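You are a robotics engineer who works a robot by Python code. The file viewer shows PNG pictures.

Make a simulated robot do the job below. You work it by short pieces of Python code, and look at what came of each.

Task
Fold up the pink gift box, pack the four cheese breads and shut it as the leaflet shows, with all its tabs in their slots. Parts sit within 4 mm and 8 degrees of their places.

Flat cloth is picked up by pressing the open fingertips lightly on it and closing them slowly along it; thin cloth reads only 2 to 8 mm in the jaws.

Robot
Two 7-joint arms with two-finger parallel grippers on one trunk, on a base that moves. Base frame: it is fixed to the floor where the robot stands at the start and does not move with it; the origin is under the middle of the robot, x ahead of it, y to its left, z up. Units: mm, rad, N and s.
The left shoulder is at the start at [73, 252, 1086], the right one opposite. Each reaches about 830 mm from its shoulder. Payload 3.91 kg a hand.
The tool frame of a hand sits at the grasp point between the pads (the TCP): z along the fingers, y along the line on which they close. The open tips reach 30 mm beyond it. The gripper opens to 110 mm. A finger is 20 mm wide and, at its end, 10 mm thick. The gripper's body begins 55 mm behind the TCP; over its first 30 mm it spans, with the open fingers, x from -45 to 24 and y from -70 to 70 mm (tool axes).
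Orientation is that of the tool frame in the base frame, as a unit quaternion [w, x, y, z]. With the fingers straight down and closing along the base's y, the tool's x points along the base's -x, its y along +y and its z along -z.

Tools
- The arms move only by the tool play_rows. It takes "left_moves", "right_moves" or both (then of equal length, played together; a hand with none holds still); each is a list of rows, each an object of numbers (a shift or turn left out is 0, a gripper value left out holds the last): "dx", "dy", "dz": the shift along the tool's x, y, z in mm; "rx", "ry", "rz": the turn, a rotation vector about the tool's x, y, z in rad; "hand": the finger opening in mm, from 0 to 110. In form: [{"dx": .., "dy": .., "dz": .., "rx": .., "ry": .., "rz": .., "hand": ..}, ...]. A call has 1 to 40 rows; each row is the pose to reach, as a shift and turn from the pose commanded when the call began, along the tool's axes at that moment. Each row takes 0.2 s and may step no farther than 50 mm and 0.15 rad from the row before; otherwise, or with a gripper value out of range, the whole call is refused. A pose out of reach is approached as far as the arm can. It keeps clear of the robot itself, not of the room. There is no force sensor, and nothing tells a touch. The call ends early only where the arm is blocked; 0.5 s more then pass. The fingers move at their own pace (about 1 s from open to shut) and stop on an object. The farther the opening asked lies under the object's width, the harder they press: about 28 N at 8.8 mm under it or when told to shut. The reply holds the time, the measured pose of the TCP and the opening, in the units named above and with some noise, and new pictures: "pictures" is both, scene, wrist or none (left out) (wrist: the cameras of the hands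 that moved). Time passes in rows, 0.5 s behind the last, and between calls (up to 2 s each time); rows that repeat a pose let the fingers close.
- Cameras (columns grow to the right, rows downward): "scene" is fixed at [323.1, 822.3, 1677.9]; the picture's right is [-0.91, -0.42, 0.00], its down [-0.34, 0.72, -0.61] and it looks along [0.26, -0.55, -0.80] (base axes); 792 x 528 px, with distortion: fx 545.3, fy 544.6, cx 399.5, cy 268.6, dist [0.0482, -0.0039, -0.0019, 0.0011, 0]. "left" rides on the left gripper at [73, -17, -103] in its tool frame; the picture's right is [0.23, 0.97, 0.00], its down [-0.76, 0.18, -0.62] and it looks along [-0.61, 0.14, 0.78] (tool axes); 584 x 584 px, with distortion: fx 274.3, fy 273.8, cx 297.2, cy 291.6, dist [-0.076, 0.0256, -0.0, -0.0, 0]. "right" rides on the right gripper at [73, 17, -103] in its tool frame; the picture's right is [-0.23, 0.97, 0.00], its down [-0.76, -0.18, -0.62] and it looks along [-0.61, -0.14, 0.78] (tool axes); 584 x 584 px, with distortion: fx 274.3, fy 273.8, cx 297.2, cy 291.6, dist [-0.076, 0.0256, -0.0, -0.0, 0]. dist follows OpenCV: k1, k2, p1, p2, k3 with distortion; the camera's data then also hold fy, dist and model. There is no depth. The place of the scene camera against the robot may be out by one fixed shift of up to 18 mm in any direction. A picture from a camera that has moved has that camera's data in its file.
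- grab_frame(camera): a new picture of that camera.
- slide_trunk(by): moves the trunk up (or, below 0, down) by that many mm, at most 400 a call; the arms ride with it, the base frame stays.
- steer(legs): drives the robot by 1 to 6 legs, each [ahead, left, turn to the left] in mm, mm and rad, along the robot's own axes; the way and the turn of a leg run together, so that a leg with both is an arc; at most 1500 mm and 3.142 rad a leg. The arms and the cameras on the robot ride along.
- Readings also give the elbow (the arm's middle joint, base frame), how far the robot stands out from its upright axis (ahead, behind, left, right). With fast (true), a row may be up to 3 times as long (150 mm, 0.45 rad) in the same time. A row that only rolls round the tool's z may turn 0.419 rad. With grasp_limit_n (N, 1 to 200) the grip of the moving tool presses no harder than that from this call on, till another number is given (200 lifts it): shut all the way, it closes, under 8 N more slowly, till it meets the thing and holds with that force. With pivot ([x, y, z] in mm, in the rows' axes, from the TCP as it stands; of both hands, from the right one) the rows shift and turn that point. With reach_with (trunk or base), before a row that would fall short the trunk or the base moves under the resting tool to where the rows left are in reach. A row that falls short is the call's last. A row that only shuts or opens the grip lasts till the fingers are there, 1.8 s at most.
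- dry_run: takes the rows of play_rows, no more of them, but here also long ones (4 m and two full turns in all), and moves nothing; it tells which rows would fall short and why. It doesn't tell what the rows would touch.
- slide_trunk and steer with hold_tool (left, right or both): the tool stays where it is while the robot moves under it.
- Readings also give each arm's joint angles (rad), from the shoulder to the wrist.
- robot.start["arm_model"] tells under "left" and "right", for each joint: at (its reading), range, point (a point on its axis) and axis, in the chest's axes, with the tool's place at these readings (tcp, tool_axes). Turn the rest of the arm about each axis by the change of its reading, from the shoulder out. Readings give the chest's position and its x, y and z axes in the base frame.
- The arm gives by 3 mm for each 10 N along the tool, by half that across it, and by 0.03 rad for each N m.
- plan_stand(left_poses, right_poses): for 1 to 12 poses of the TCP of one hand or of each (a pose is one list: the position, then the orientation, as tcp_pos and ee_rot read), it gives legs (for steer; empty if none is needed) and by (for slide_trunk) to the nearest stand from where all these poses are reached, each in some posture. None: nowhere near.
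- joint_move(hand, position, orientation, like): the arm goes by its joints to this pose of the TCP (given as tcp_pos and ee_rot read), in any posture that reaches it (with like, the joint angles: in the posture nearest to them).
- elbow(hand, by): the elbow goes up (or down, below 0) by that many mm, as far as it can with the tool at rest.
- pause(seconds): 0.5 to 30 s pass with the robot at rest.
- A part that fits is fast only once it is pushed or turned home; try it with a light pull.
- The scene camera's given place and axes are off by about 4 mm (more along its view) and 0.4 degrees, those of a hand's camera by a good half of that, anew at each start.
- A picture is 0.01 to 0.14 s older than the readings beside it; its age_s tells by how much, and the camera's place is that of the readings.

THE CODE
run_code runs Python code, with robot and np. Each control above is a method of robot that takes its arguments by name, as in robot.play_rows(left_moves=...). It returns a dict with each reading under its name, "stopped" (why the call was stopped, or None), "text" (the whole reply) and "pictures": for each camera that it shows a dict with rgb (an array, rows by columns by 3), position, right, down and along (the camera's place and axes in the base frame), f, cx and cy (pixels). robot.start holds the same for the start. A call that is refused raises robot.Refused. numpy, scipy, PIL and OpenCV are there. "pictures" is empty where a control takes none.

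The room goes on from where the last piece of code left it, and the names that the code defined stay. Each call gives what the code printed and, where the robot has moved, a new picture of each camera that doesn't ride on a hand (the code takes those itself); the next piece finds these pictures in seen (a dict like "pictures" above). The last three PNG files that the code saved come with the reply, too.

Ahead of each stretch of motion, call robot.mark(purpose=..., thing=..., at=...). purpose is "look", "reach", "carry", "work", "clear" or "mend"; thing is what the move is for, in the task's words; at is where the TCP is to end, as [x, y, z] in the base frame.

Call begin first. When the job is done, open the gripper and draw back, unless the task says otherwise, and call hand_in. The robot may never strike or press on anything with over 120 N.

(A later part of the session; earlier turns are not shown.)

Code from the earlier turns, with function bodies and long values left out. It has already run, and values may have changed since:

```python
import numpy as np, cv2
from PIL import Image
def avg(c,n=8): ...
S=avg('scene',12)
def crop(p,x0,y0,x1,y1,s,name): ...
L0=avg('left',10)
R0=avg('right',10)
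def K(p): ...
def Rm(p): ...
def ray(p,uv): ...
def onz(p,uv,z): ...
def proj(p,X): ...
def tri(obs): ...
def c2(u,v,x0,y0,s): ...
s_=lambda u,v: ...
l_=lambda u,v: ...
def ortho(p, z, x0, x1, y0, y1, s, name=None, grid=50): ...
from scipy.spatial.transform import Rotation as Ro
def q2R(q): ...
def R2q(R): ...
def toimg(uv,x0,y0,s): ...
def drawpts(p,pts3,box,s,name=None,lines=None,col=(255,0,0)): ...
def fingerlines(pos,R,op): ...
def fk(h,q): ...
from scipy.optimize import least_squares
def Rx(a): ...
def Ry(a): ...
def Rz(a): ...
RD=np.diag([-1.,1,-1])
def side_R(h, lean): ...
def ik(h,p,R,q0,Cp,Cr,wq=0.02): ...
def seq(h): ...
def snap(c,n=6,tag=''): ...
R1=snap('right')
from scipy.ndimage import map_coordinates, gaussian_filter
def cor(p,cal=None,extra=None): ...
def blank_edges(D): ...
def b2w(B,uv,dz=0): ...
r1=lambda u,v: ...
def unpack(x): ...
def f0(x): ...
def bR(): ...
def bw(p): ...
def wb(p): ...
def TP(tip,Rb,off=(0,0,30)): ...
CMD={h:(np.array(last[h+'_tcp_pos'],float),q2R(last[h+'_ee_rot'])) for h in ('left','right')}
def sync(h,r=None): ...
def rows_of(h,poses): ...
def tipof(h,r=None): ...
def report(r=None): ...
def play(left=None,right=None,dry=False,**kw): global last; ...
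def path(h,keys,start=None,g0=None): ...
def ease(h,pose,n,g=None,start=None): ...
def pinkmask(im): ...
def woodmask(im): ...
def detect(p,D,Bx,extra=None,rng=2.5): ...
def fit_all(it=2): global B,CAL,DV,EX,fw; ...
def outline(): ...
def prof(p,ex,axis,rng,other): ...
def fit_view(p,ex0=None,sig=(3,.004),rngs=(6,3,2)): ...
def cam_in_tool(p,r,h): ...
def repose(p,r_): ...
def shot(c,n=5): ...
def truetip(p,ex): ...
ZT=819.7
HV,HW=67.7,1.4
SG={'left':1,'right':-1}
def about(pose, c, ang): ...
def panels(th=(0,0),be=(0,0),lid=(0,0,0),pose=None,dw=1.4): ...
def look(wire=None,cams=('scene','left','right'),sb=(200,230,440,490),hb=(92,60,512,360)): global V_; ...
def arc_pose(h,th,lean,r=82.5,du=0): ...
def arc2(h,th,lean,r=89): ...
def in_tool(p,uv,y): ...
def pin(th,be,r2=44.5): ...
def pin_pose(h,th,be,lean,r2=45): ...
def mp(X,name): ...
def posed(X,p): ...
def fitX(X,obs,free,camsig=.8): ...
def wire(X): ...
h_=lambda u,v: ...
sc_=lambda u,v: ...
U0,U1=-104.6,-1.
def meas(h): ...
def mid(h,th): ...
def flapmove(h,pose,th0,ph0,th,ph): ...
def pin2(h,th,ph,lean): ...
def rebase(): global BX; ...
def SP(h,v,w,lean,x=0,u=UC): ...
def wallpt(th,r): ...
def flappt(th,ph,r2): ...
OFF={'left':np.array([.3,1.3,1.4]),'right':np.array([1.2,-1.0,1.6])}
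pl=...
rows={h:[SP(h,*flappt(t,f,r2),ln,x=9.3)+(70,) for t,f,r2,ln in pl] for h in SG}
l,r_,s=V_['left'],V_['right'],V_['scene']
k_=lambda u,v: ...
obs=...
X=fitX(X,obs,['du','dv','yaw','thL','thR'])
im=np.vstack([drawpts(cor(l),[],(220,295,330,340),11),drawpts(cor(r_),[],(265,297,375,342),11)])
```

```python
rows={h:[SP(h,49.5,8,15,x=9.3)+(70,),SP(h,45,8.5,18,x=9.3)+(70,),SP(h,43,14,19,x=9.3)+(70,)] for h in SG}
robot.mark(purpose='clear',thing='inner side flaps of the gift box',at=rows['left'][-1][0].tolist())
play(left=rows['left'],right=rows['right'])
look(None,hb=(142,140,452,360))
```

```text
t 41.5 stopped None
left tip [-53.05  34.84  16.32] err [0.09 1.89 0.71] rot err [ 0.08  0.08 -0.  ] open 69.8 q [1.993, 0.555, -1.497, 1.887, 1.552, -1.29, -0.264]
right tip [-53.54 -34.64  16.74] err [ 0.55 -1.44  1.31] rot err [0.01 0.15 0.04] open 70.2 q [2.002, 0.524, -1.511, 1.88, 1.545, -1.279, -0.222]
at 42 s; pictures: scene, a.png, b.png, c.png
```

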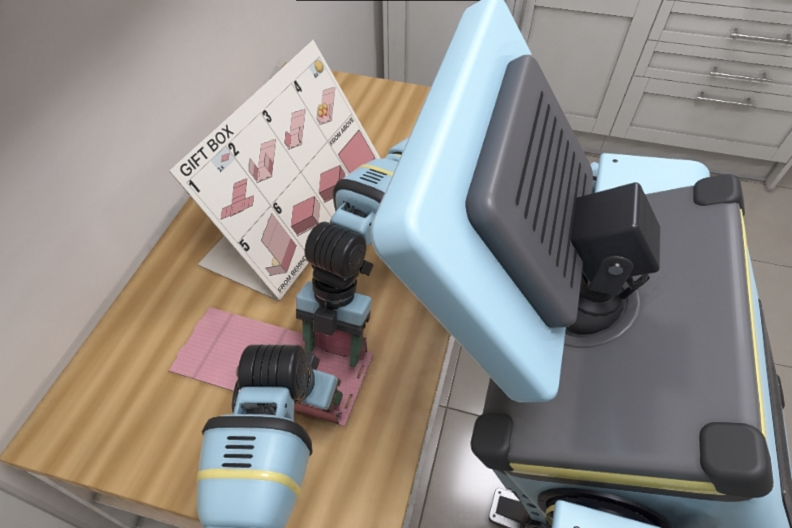

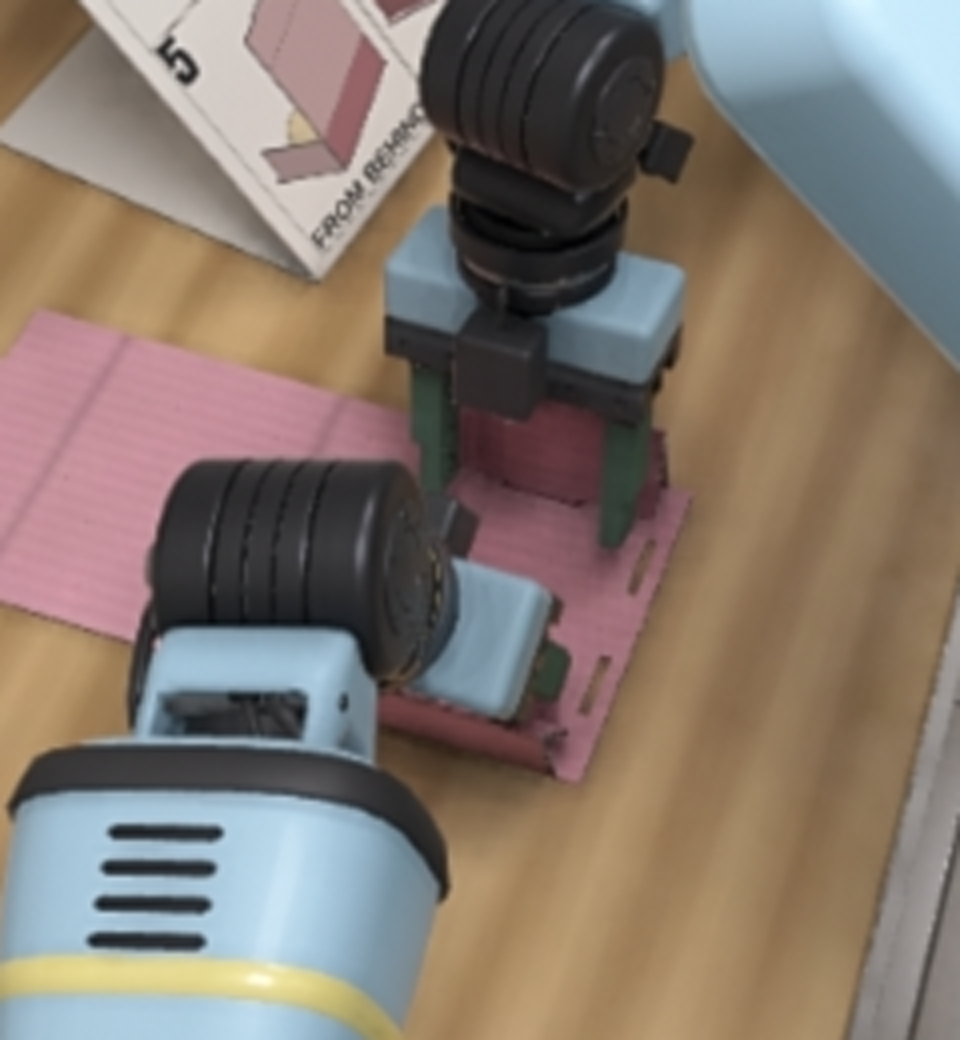

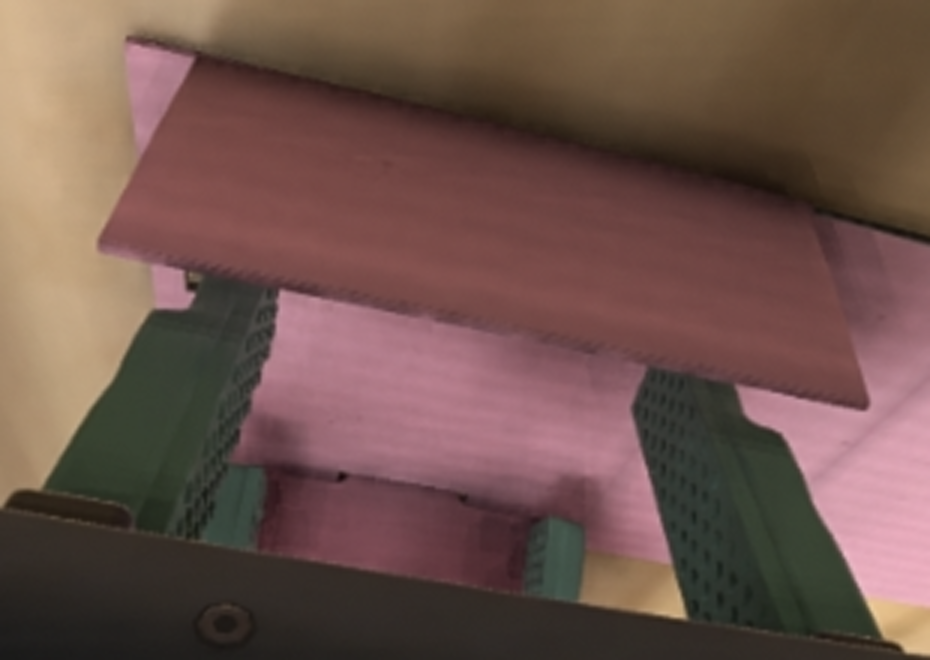

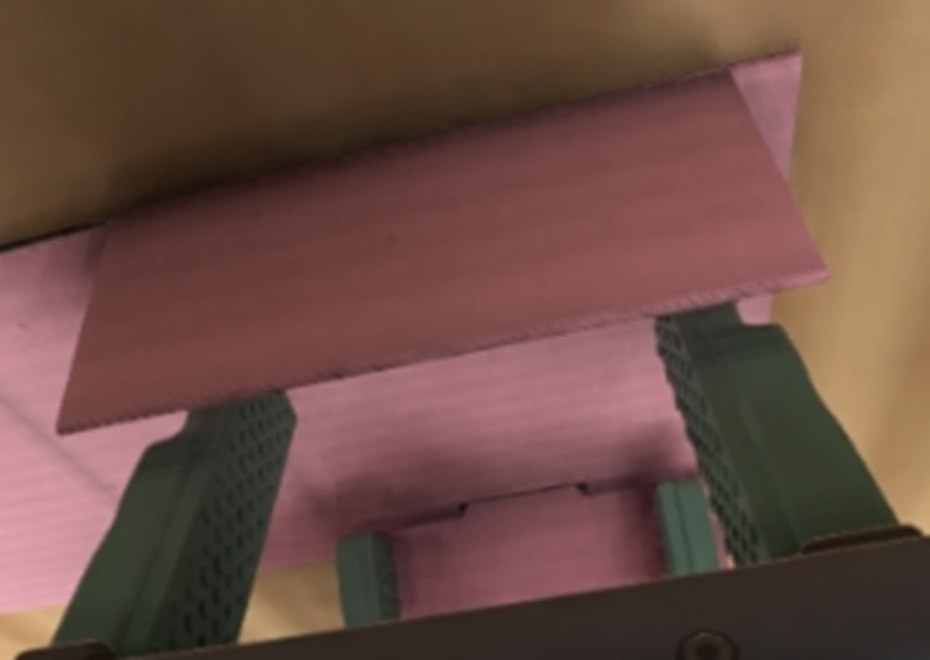

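```python
def bread_outline(p,c,rmax):
    im=p['rgb'].astype(float); ch=(im[...,0]-im[...,2])/(im.sum(2)+30)*3; pts=[]
    for a in np.linspace(0,2*np.pi,40,endpoint=False):
        s=np.arange(0,rmax,.2); P_=np.array(c)+s[:,None]*[np.cos(a),np.sin(a)]
        if P_[-1].min()<0: continue
        v=map_coordinates(im[...,0]-im[...,2],[P_[:,1],P_[:,0]],order=1); i=np.argmax(v<45)
        if i>5: pts.append(P_[i])
    return np.array(pts)
def ell_res(q,pts,c,rad):
    d=ray(q,pts)/rad; o=(q['position']-c)/rad; d/=np.linalg.norm(d,axis=1)[:,None]
    return (np.linalg.norm(np.cross(o,d),axis=1)-1)*rad[0]
BO={'b1':[(R0,r_0:=c2(253,358,290,200,5),18)],'b2':[(R0,c2(526,329,290,200,5),18),(S,(443,206),16),(L0,(37,234),28)],'b3':[(R0,c2(357,466,290,200,5),18),(S,(432,178.5),16)],'b4':[(R0,c2(564,500,290,200,5),18),(S,(401,198),16),(L0,(66,287),25),(R1,c2(80,487,100,100,3),20)]}
BR={}
for k in ('b4','b2','b3','b1'):
    oo=[(cor(p),bread_outline(p,c,rm)) for p,c,rm in BO[k]]
    c0=onz(oo[0][0],np.array(BO[k][0][1],float),840)
    f=lambda x:np.concatenate([ell_res(q,pts,x[:3],np.array([x[3],x[3],x[4]])) for q,pts in oo]+[[(x[2]-x[4]-821.5)/(3 if k!='b1' else .1),(x[4]-20)/(5 if k!='b1' else .3)]])
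    o=least_squares(f,np.r_[c0,22,20],loss='soft_l1'); BR[k]=o.x; print(k,o.x,wb(o.x[:3]),np.median(abs(o.fun)))
crop(S,370,145,470,235,9,'a.png'); crop(L0,0,180,110,320,7,'b.png')
print('tray',[wb(onz(cor(R0),c2(u,v,290,200,5),830)) for u,v in ((85,330),(245,662),(680,530))],wb(onz(cor(L0),np.array([55,189.]),830)))
print('leaflet',wb(onz(cor(S),np.array([279,299.]),ZT)),wb(onz(cor(S),np.array([384,164.]),ZT)))
```

```text
b4 [677.74  69.43 840.03  23.01  21.1 ] [ -54.1  -430.01   20.33] 0.5413601705422473
b2 [590.29  54.22 839.05  22.08  22.47] [-142.78 -433.84   19.35] 0.538609648366181
b3 [641.35 -11.27 839.06  23.09  20.85] [-100.57 -505.35   19.36] 0.511417007682198
b1 [579.03 -45.31 841.62  23.46  20.12] [-166.74 -531.1    21.92] 0.30023384835690536
tray [array([-193.14, -586.99,   10.3 ]), array([   3.23, -578.13,   10.3 ]), array([  -9.23, -382.68,   10.3 ])] [-207.47 -387.34   10.3 ]
leaflet [  89.83 -123.31    0.  ] [  21.36 -537.13    0.  ]
at 42 s; pictures: a.png, b.png
```

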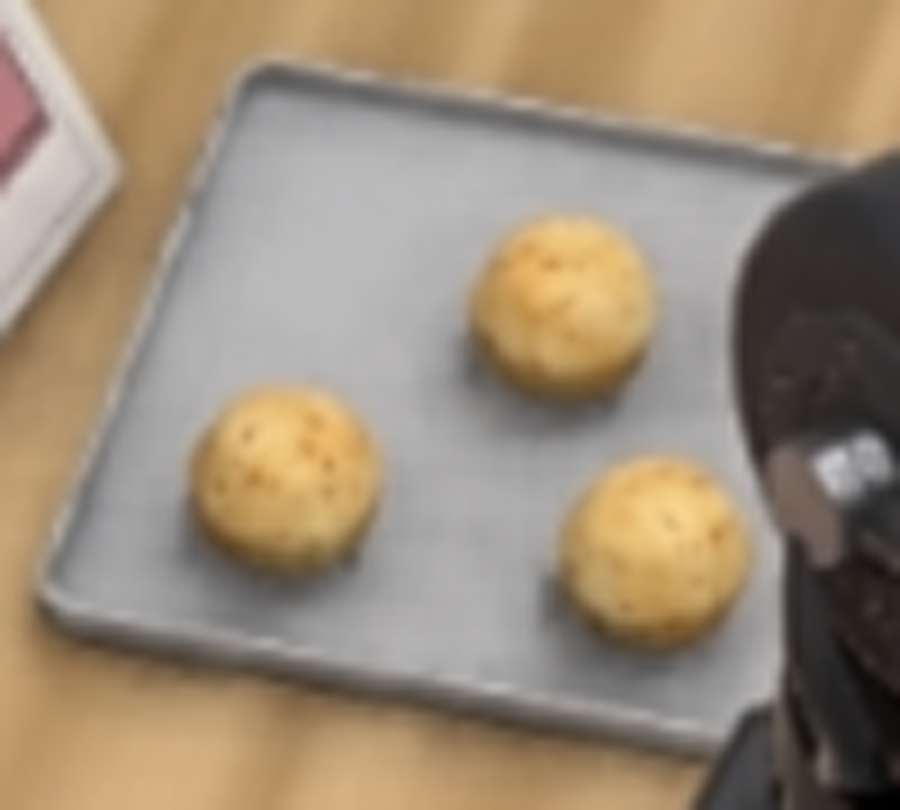

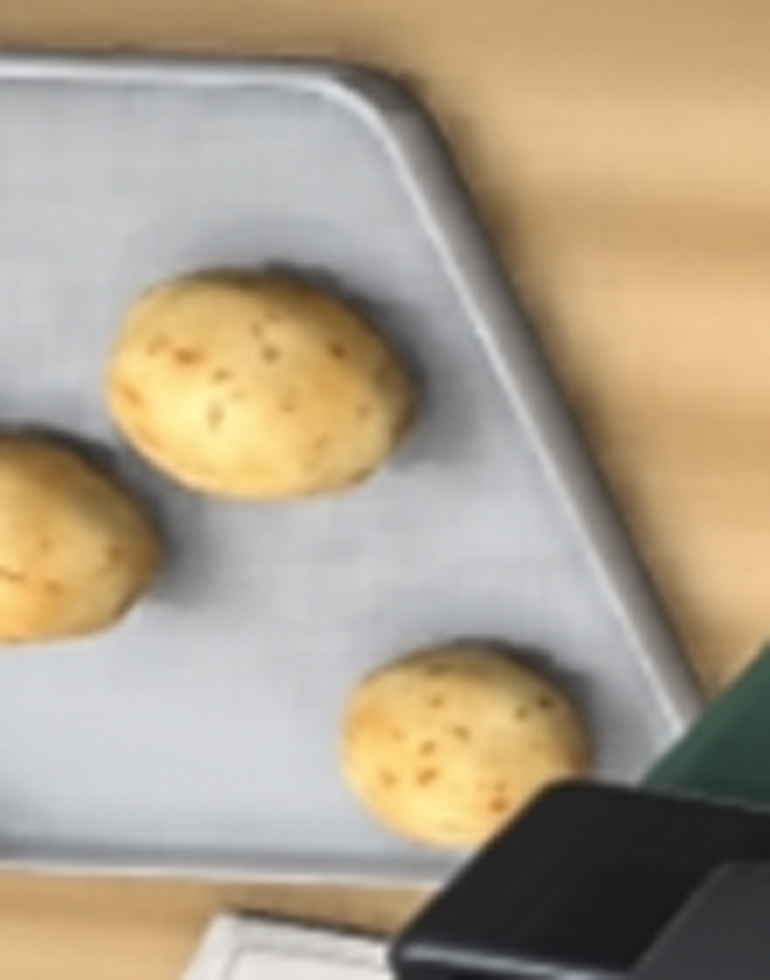

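```python
rebase()
def HR(psi,lean=0,pitch=0): return Ry(pitch)@Rx(lean)@Rz(psi)@RD
def GP(h,tip,Rb,off=(0,0,30)): return TP(np.array(tip,float)-OFF[h],Rb,off)
def chk(rows,h):
    p,R=CMD[h]; m=[0,0]
    for q,Q,_ in rows: m=[max(m[0],np.linalg.norm(q-p)),max(m[1],np.linalg.norm(Ro.from_matrix(R.T@Q).as_rotvec()))]; p,R=q,Q
    return len(rows),np.round(m,3)
bb={k:wb(v[:3]) for k,v in BR.items()}
rr=path('right',[(3,GP('right',(-53,-50,72),side_R('right',19)),68),(3,GP('right',(-55,-140,100),side_R('right',14)),68),(6,GP('right',(bb['b4'][0],bb['b4'][1]+45,95),HR(90,2)),68),(3,GP('right',(bb['b4'][0],bb['b4'][1],70),HR(90)),68)])
ll=path('left',[(3,GP('left',(-53,50,72),side_R('left',19)),70),(3,GP('left',(-20,125,92),side_R('left',21)),70),(6,GP('left',(85,165,70),side_R('left',22)),0)])
print(chk(rr,'right'),chk(ll,'left'))
play(left=ll,right=rr,dry=True)
robot.mark(purpose='reach',thing='first cheese bread',at=rr[-1][0].tolist())
play(left=ll,right=rr)
look(wire(X),hb=(0,0,584,400))
```

```text
(15, array([46.62,  0.04])) (12, array([35.4 ,  0.01]))
every row is in reach
t 45.5 stopped None
left tip [ 84.76 165.07  69.03] err [-0.05  1.48  0.38] rot err [-0.23 -0.2   0.06] open 0.0 q [2.026, 0.634, -1.351, 1.349, 1.756, -1.461, -0.876]
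right tip [ -54.09 -429.97   68.5 ] err [-0.27 -1.95  0.1 ] rot err [-0.09 -0.08 -0.2 ] open 68.3 q [2.079, 1.299, -1.414, 1.871, 1.592, -1.684, -0.983]
at 46 s; pictures: scene, a.png, b.png, c.png
```

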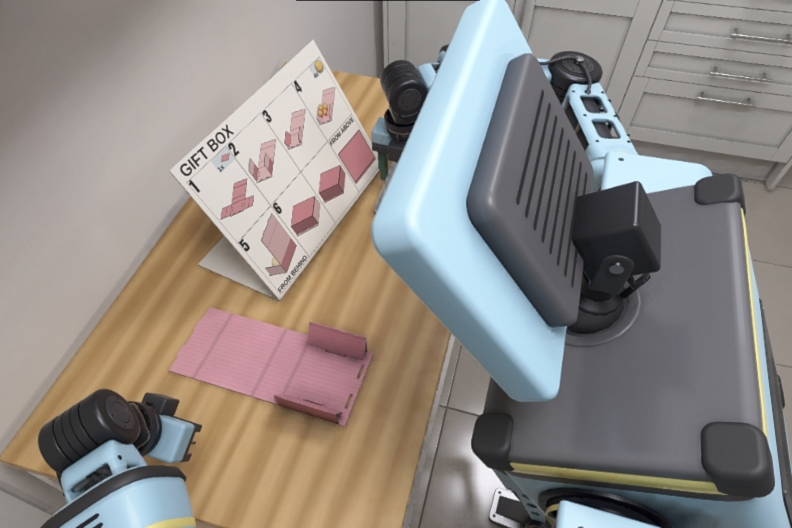

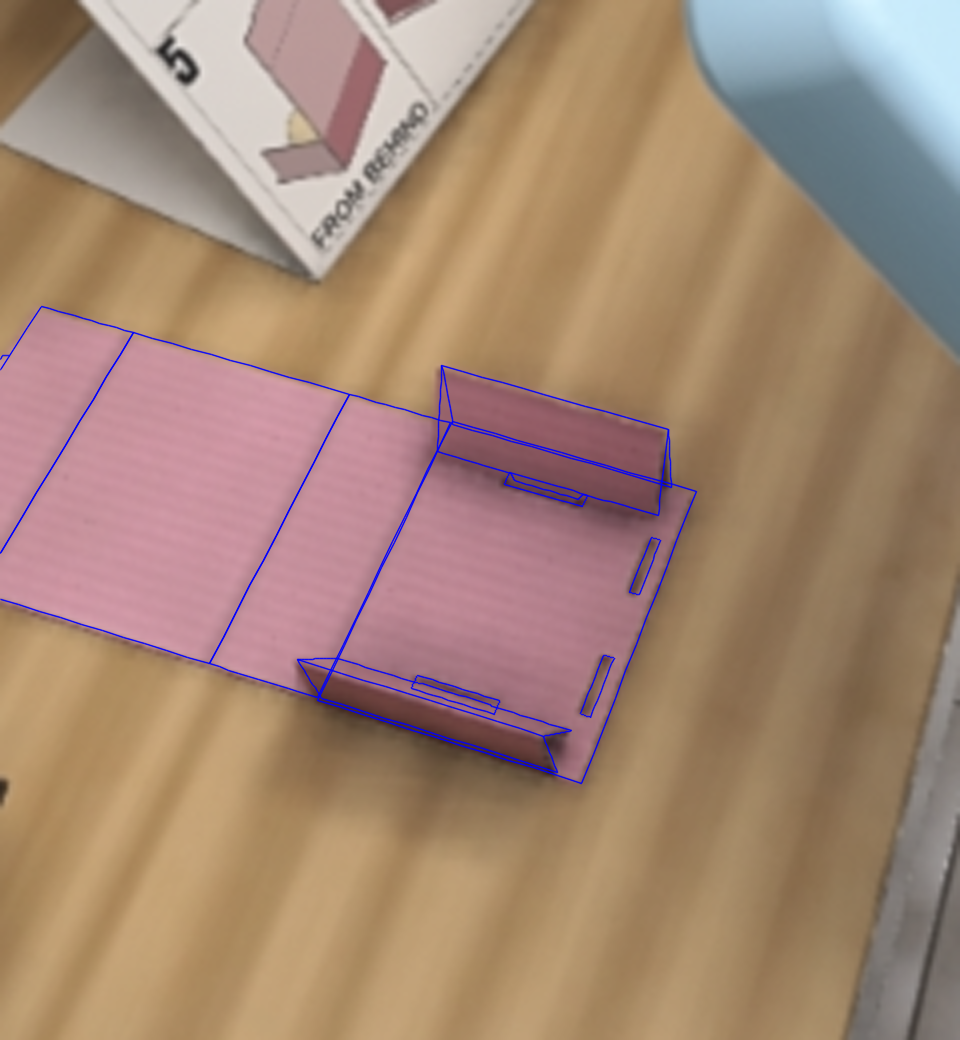

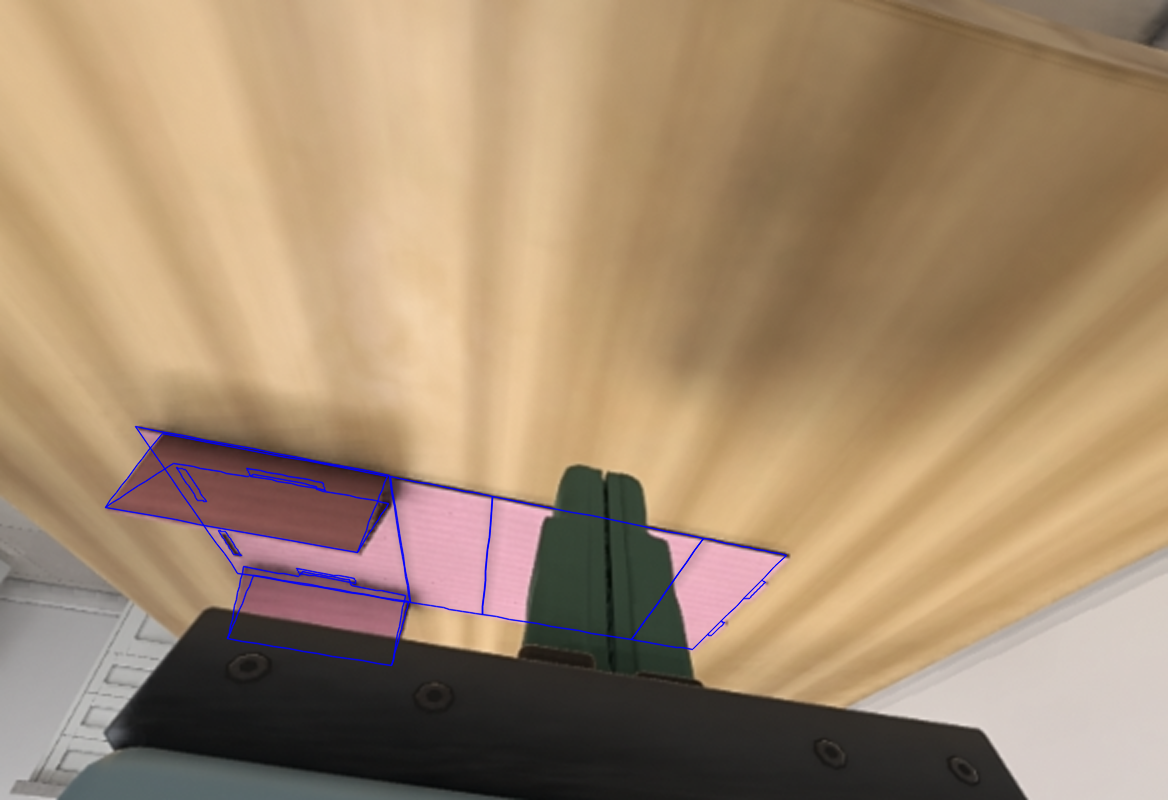

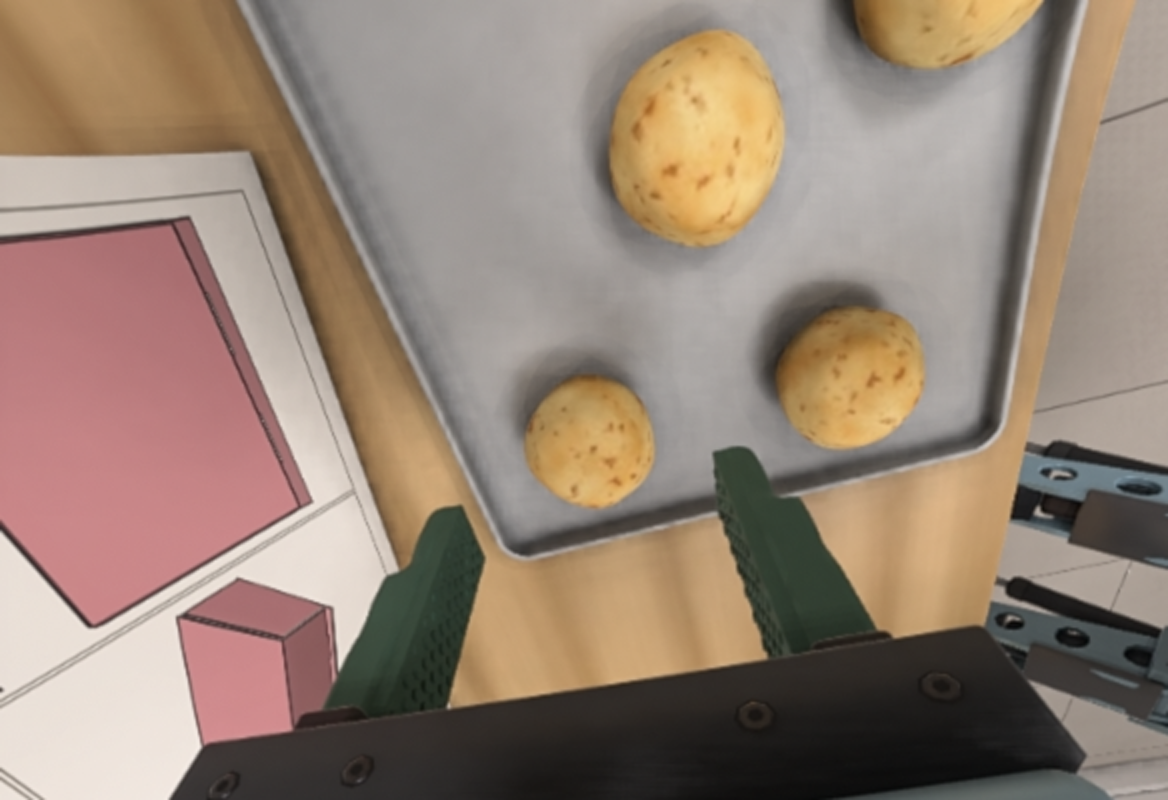

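```python
RT=V_['right']
def bread_outline(p,c,rmax,thr=45):
    im=p['rgb'].astype(float); pts=[]
    for a in np.linspace(0,2*np.pi,48,endpoint=False):
        s=np.arange(0,rmax,.2); P_=np.array(c)+s[:,None]*[np.cos(a),np.sin(a)]
        v=map_coordinates(im[...,0]-im[...,2],[P_[:,1],P_[:,0]],order=1,cval=0); i=np.argmax(v<thr)
        if i>5 and P_[i].min()>3: pts.append(P_[i])
    return np.array(pts)
for k,c,rm in (('b4',(295,220),45),('b2',(426,189),50),('b3',(349,70),70),('b1',(470,8),60)): BO[k].append((RT,c,rm))
for k in ('b4','b2','b3','b1'):
    oo=[(cor(p),bread_outline(p,c,rm)) for p,c,rm in BO[k]]
    f=lambda x:np.concatenate([ell_res(q,pts,x[:3],np.array([x[3],x[3],x[4]]))*(3 if i==len(oo)-1 else 1) for i,(q,pts) in enumerate(oo)]+[[(x[4]-21)/2]])
    o=least_squares(f,BR[k],loss='soft_l1'); BR[k]=o.x; print(k,wb(o.x[:3]),o.x[3:],np.median(abs(o.fun)))
print('rim',wb(tri([(cor(RT),c2(522,558,0,0,2)),(cor(S),c2(42,590,370,145,9))])[0]))
Lp,Sp=V_['left'],V_['scene']
drawpts(cor(Lp),[],(40,200,220,330),7,'a.png'); drawpts(cor(Sp),[],(265,312,380,432),9,'b.png');
```

```text
b4 [ -52.91 -428.58   20.66] [22.6  21.66] 0.6800761193579329
b2 [-141.3  -431.72   20.1 ] [22.48 21.9 ] 0.6616687191927538
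b3 [ -99.26 -503.71   19.79] [22.77 21.31] 0.510187691806761
b1 [-163.63 -529.96   19.94] [23.87 21.45] 0.5409690774397052
rim [  -9.94 -381.16   12.69]
at 46 s; pictures: a.png, b.png
```

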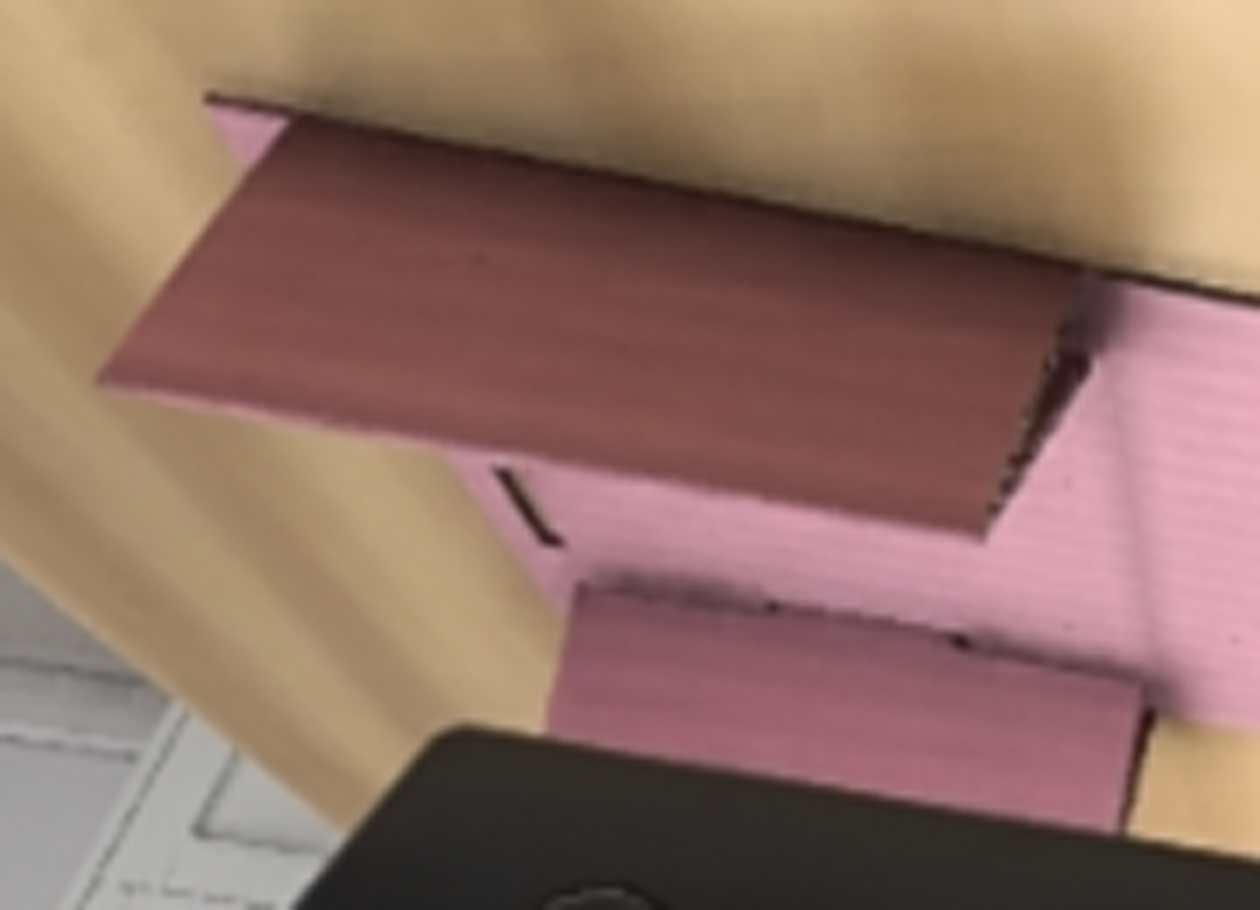

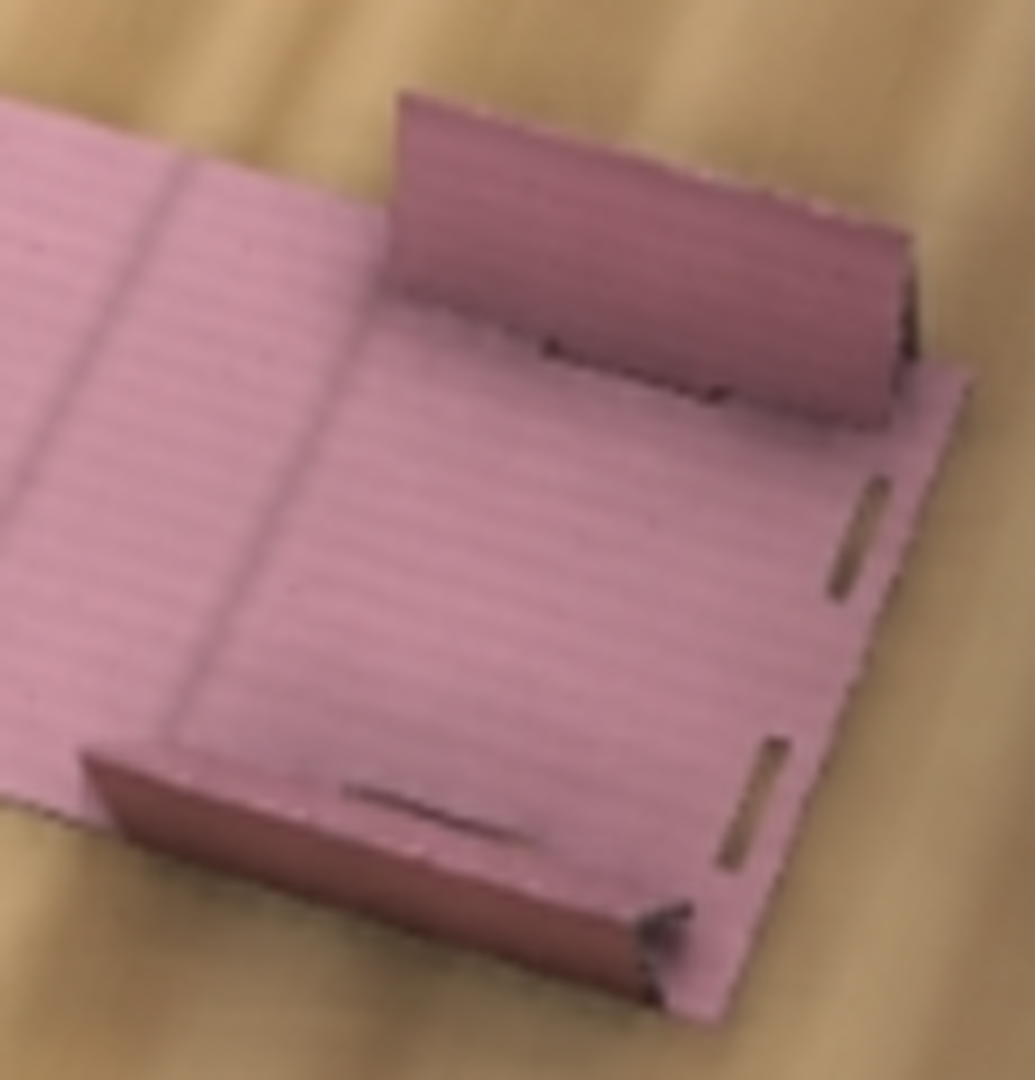

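```python
a_=lambda u,v:c2(u,v,40,200,7); b_=lambda u,v:c2(u,v,265,312,9)
for nm,pa,pb in (('ridge front',a_(97,381),b_(637,925)),('ridge back',a_(985,540),b_(80,750)),('lip',a_(205,102),b_(718,1022)),('Rflap front foot',a_(577,586),b_(888,428)),('Rflap back foot',a_(1145,683),b_(378,285))):
    P_,e=tri([(cor(Lp),pa),(cor(Sp),pb)]); print(nm,wb(P_),e)
for w in (47.4,48.7): print(w,[wb(onz(cor(Sp),b_(*k),ZT+w))[:2] for k in ((402,92),(912,236),(637,925),(80,750))])
print([wb(onz(cor(Sp),b_(*k),ZT+2.7))[:2] for k in ((975,372),(718,1022))])
OFF['right']=np.array([.3,-1.5,.6])
def pick(k,psi,wt=15.5,n=4):
    c=wb(BR[k][:3]); P_=GP('right',(c[0],c[1],wt),HR(psi)); robot.mark(purpose='reach',thing='cheese bread',at=P_[0].tolist())
    play(right=ease('right',P_,n,68)+[P_+(0,)],grasp_limit_n=8); return c
c=pick('b4',90)
look(None,cams=('right',),hb=(92,60,512,360))
```

```text
ridge front [-104.31   71.91   47.1 ] [array([-1.1, -1.1]), array([-0.2, -0.7])]
ridge back [ 0.12 71.92 47.2 ] [array([-0.8, -0.9]), array([-0.4, -0.5])]
lip [-114.44   68.8     2.02] [array([-0.4, -0.4]), array([-0.1, -0.3])]
Rflap front foot [-103.44  -49.6     5.28] [array([-0.3, -0.3]), array([-0.1, -0.3])]
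Rflap back foot [  1.16 -47.42   6.53] [array([0.2, 0.2]), array([0.1, 0.1])]
47.4 [array([ -0.42, -68.09]), array([-104.01,  -68.07]), array([-105.14,   72.92]), array([-0.9 , 72.64])]
48.7 [array([ -0.9, -67.4]), array([-104.32,  -67.38]), array([-105.45,   73.38]), array([-1.38, 73.1 ])]
[array([-115.2,  -67. ]), array([-114.86,   69.4 ])]
t 48.6 stopped None
left tip [ 84.75 164.97  69.03] err [-0.06  1.38  0.38] rot err [-0.23 -0.2   0.06] open 0.0 q [2.025, 0.634, -1.351, 1.349, 1.754, -1.459, -0.878]
right tip [ -53.43 -428.94   15.3 ] err [-0.18 -1.74  0.4 ] rot err [-0.24  0.1   0.21] open 44.5 q [2.012, 1.297, -1.499, 1.871, 1.531, -1.548, -0.99]
at 49 s; pictures: scene, a.png
```

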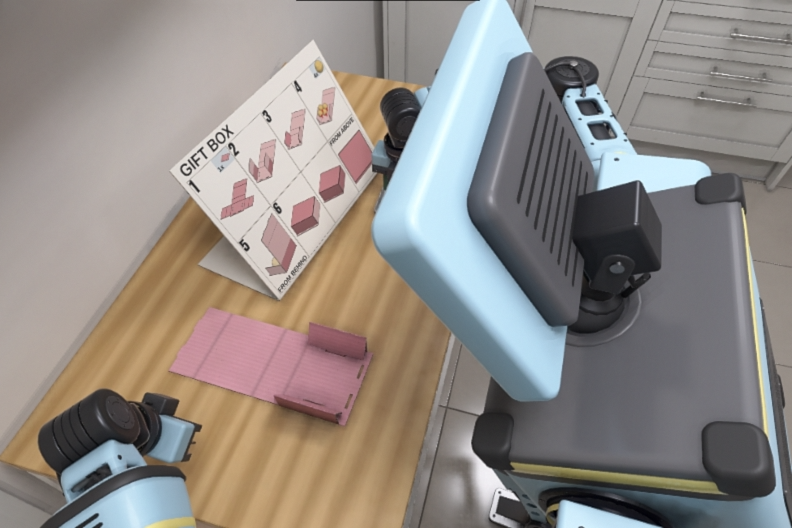

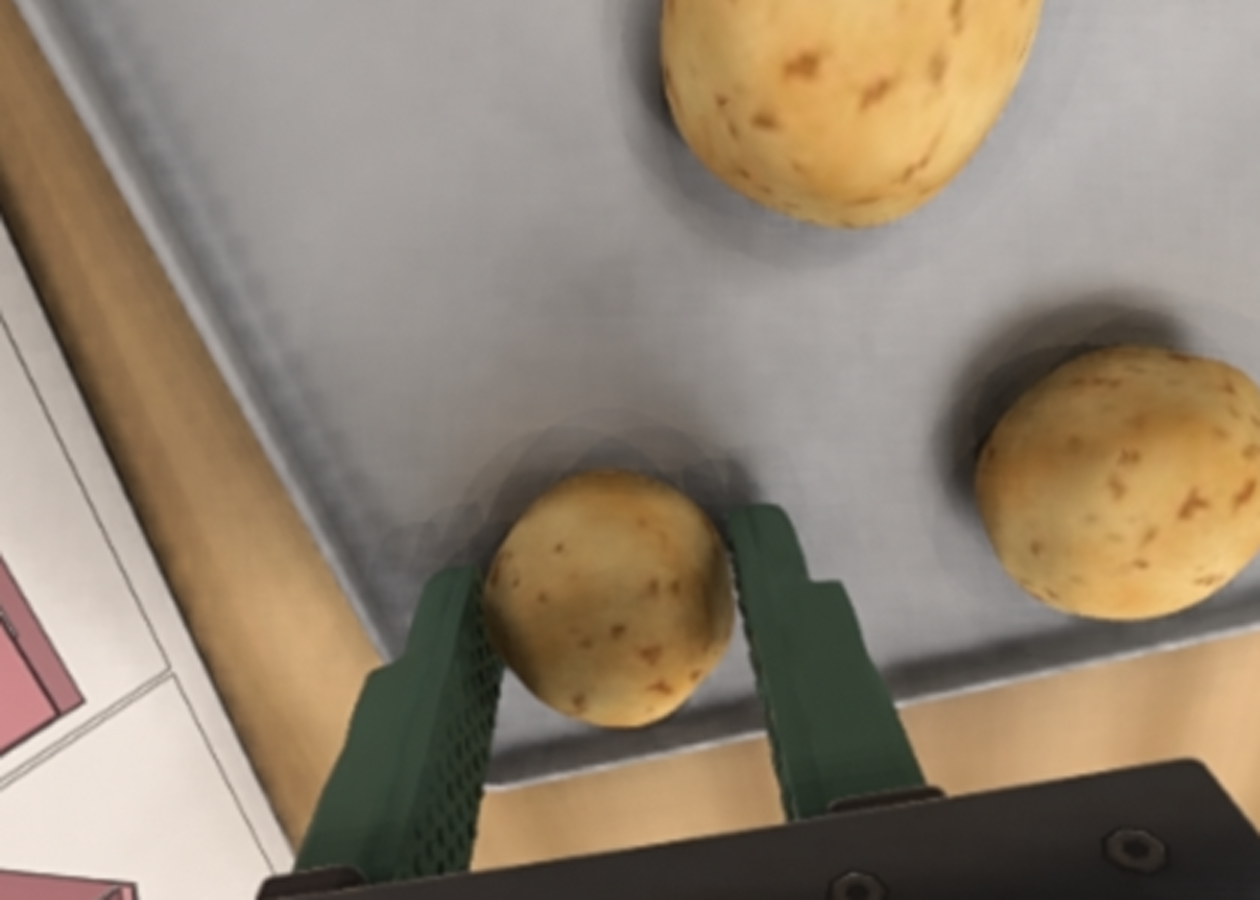

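```python
obs=[(Lp,('base',-115.7,69,1),a_(205,102)),(Lp,('base',-106.8,-42,1),a_(555,546)),(Sp,('base',-115.7,-69,1),b_(975,372)),(Sp,('base',-115.7,69,1),b_(718,1022)),(Sp,('base',-106.8,-28.5,1),b_(858,540)),(Sp,('base',-106.8,28.5,1),b_(753,803)),
(Sp,('front',-68,47,1),sc_(41,308)),(Lp,('front',68,47,1),c2(789,556,0,0,2)),
(Lp,('Lm',U0,0,-1),a_(97,381)),(Lp,('Lm',U1,0,-1),a_(985,540)),(Sp,('Lm',U0,0,-1),b_(637,925)),(Sp,('Lm',U1,0,-1),b_(80,750)),(Sp,('Rm',U1,0,-1),b_(402,92)),(Sp,('Rm',U0,0,-1),b_(912,236))]
X=fitX(X,obs,['du','dv','yaw','thL','thR']); rebase()
c=wb(BR['b4'][:3])
LEAD=(-9.5,32.3,30)
OFF['left']=np.array([0,1.3,1.0])
rr=path('right',[(2,GP('right',(c[0],c[1]+8,48),HR(90)),0),(3,GP('right',(c[0]+4,c[1]+110,72),HR(78)),0),(4,GP('right',(-53,-115,50),HR(54),LEAD),0),(2,GP('right',(-53,-80,34),HR(50),LEAD),0),(3,GP('right',(-53,-68,33),HR(50),LEAD),0)])
ll=path('left',[(7,GP('left',(-30,120,46),side_R('left',10),(-9.5,0,30)),0),(4,GP('left',(-53,82,34),side_R('left',5),(-9.5,0,30)),0),(3,GP('left',(-53,67,33),side_R('left',5),(-9.5,0,30)),0)])
print(chk(rr,'right'),chk(ll,'left'))
play(left=ll,right=rr,dry=True);
```

```text
{'du': 0.4, 'dv': 1.0, 'yaw': -0.0, 'thL': 85.2, 'thR': 89.4}
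res [[-0.5  0.1  0.4  0.1  0.6  0.2 -0.9  0.1 -0.3 -0.6 -1.  -0.6 -0.2 -0.1]
 [-0.5  0.  -0.6  0.6 -0.6  0.5 -0.8  0.3 -0.1 -0.1 -0.6 -0.3 -0.1 -0. ]] cam [-1.06 -0.18 -0.8 ]
(14, array([52.1,  0.1])) (14, array([22.83,  0.03]))
every row is in reach
at 49 s; pictures: scene
```

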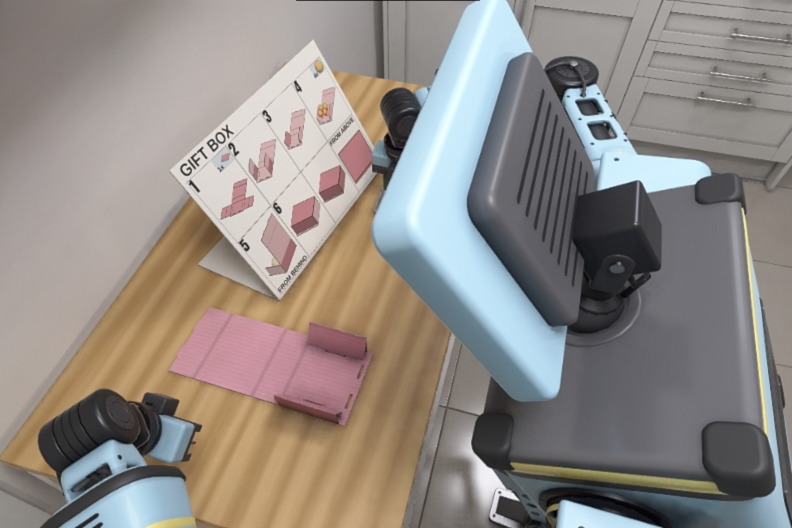

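```python
rr=path('right',[(2,GP('right',(c[0],c[1]+8,48),HR(90)),0),(3,GP('right',(c[0]+4,c[1]+105,72),HR(79)),0),(5,GP('right',(-53,-115,50),HR(54),LEAD),0),(2,GP('right',(-53,-80,34),HR(50),LEAD),0),(3,GP('right',(-53,-68,33),HR(50),LEAD),0)])
ll=path('left',[(8,GP('left',(-30,120,46),side_R('left',10),(-9.5,0,30)),0),(4,GP('left',(-53,82,34),side_R('left',5),(-9.5,0,30)),0),(3,GP('left',(-53,66.5,33),side_R('left',5),(-9.5,0,30)),0)])
print(chk(rr,'right'),chk(ll,'left'))
robot.mark(purpose='work',thing='side walls of the gift box',at=rr[-1][0].tolist())
play(left=ll,right=rr)
Xh=dict(X); Xh.update(thL=90,thR=90)
look(wire(Xh))
```

```text
(15, array([41.47,  0.09])) (15, array([19.7 ,  0.03]))
t 51.9 stopped None
left tip [-51.97  77.42  30.8 ] err [ 1.01  2.6  -0.36] rot err [ 0.29 -0.01  0.33] open 0.0 q [2.075, 0.531, -1.524, 1.881, 1.557, -1.525, -0.225]
right tip [-32.53 -98.28  32.1 ] err [ 2.12 -3.69 -0.3 ] rot err [-0.11 -0.04  0.09] open 44.6 q [2.093, 0.48, -1.536, 1.794, 1.548, -1.6, 0.452]
at 52 s; pictures: scene, a.png, b.png, c.png
```

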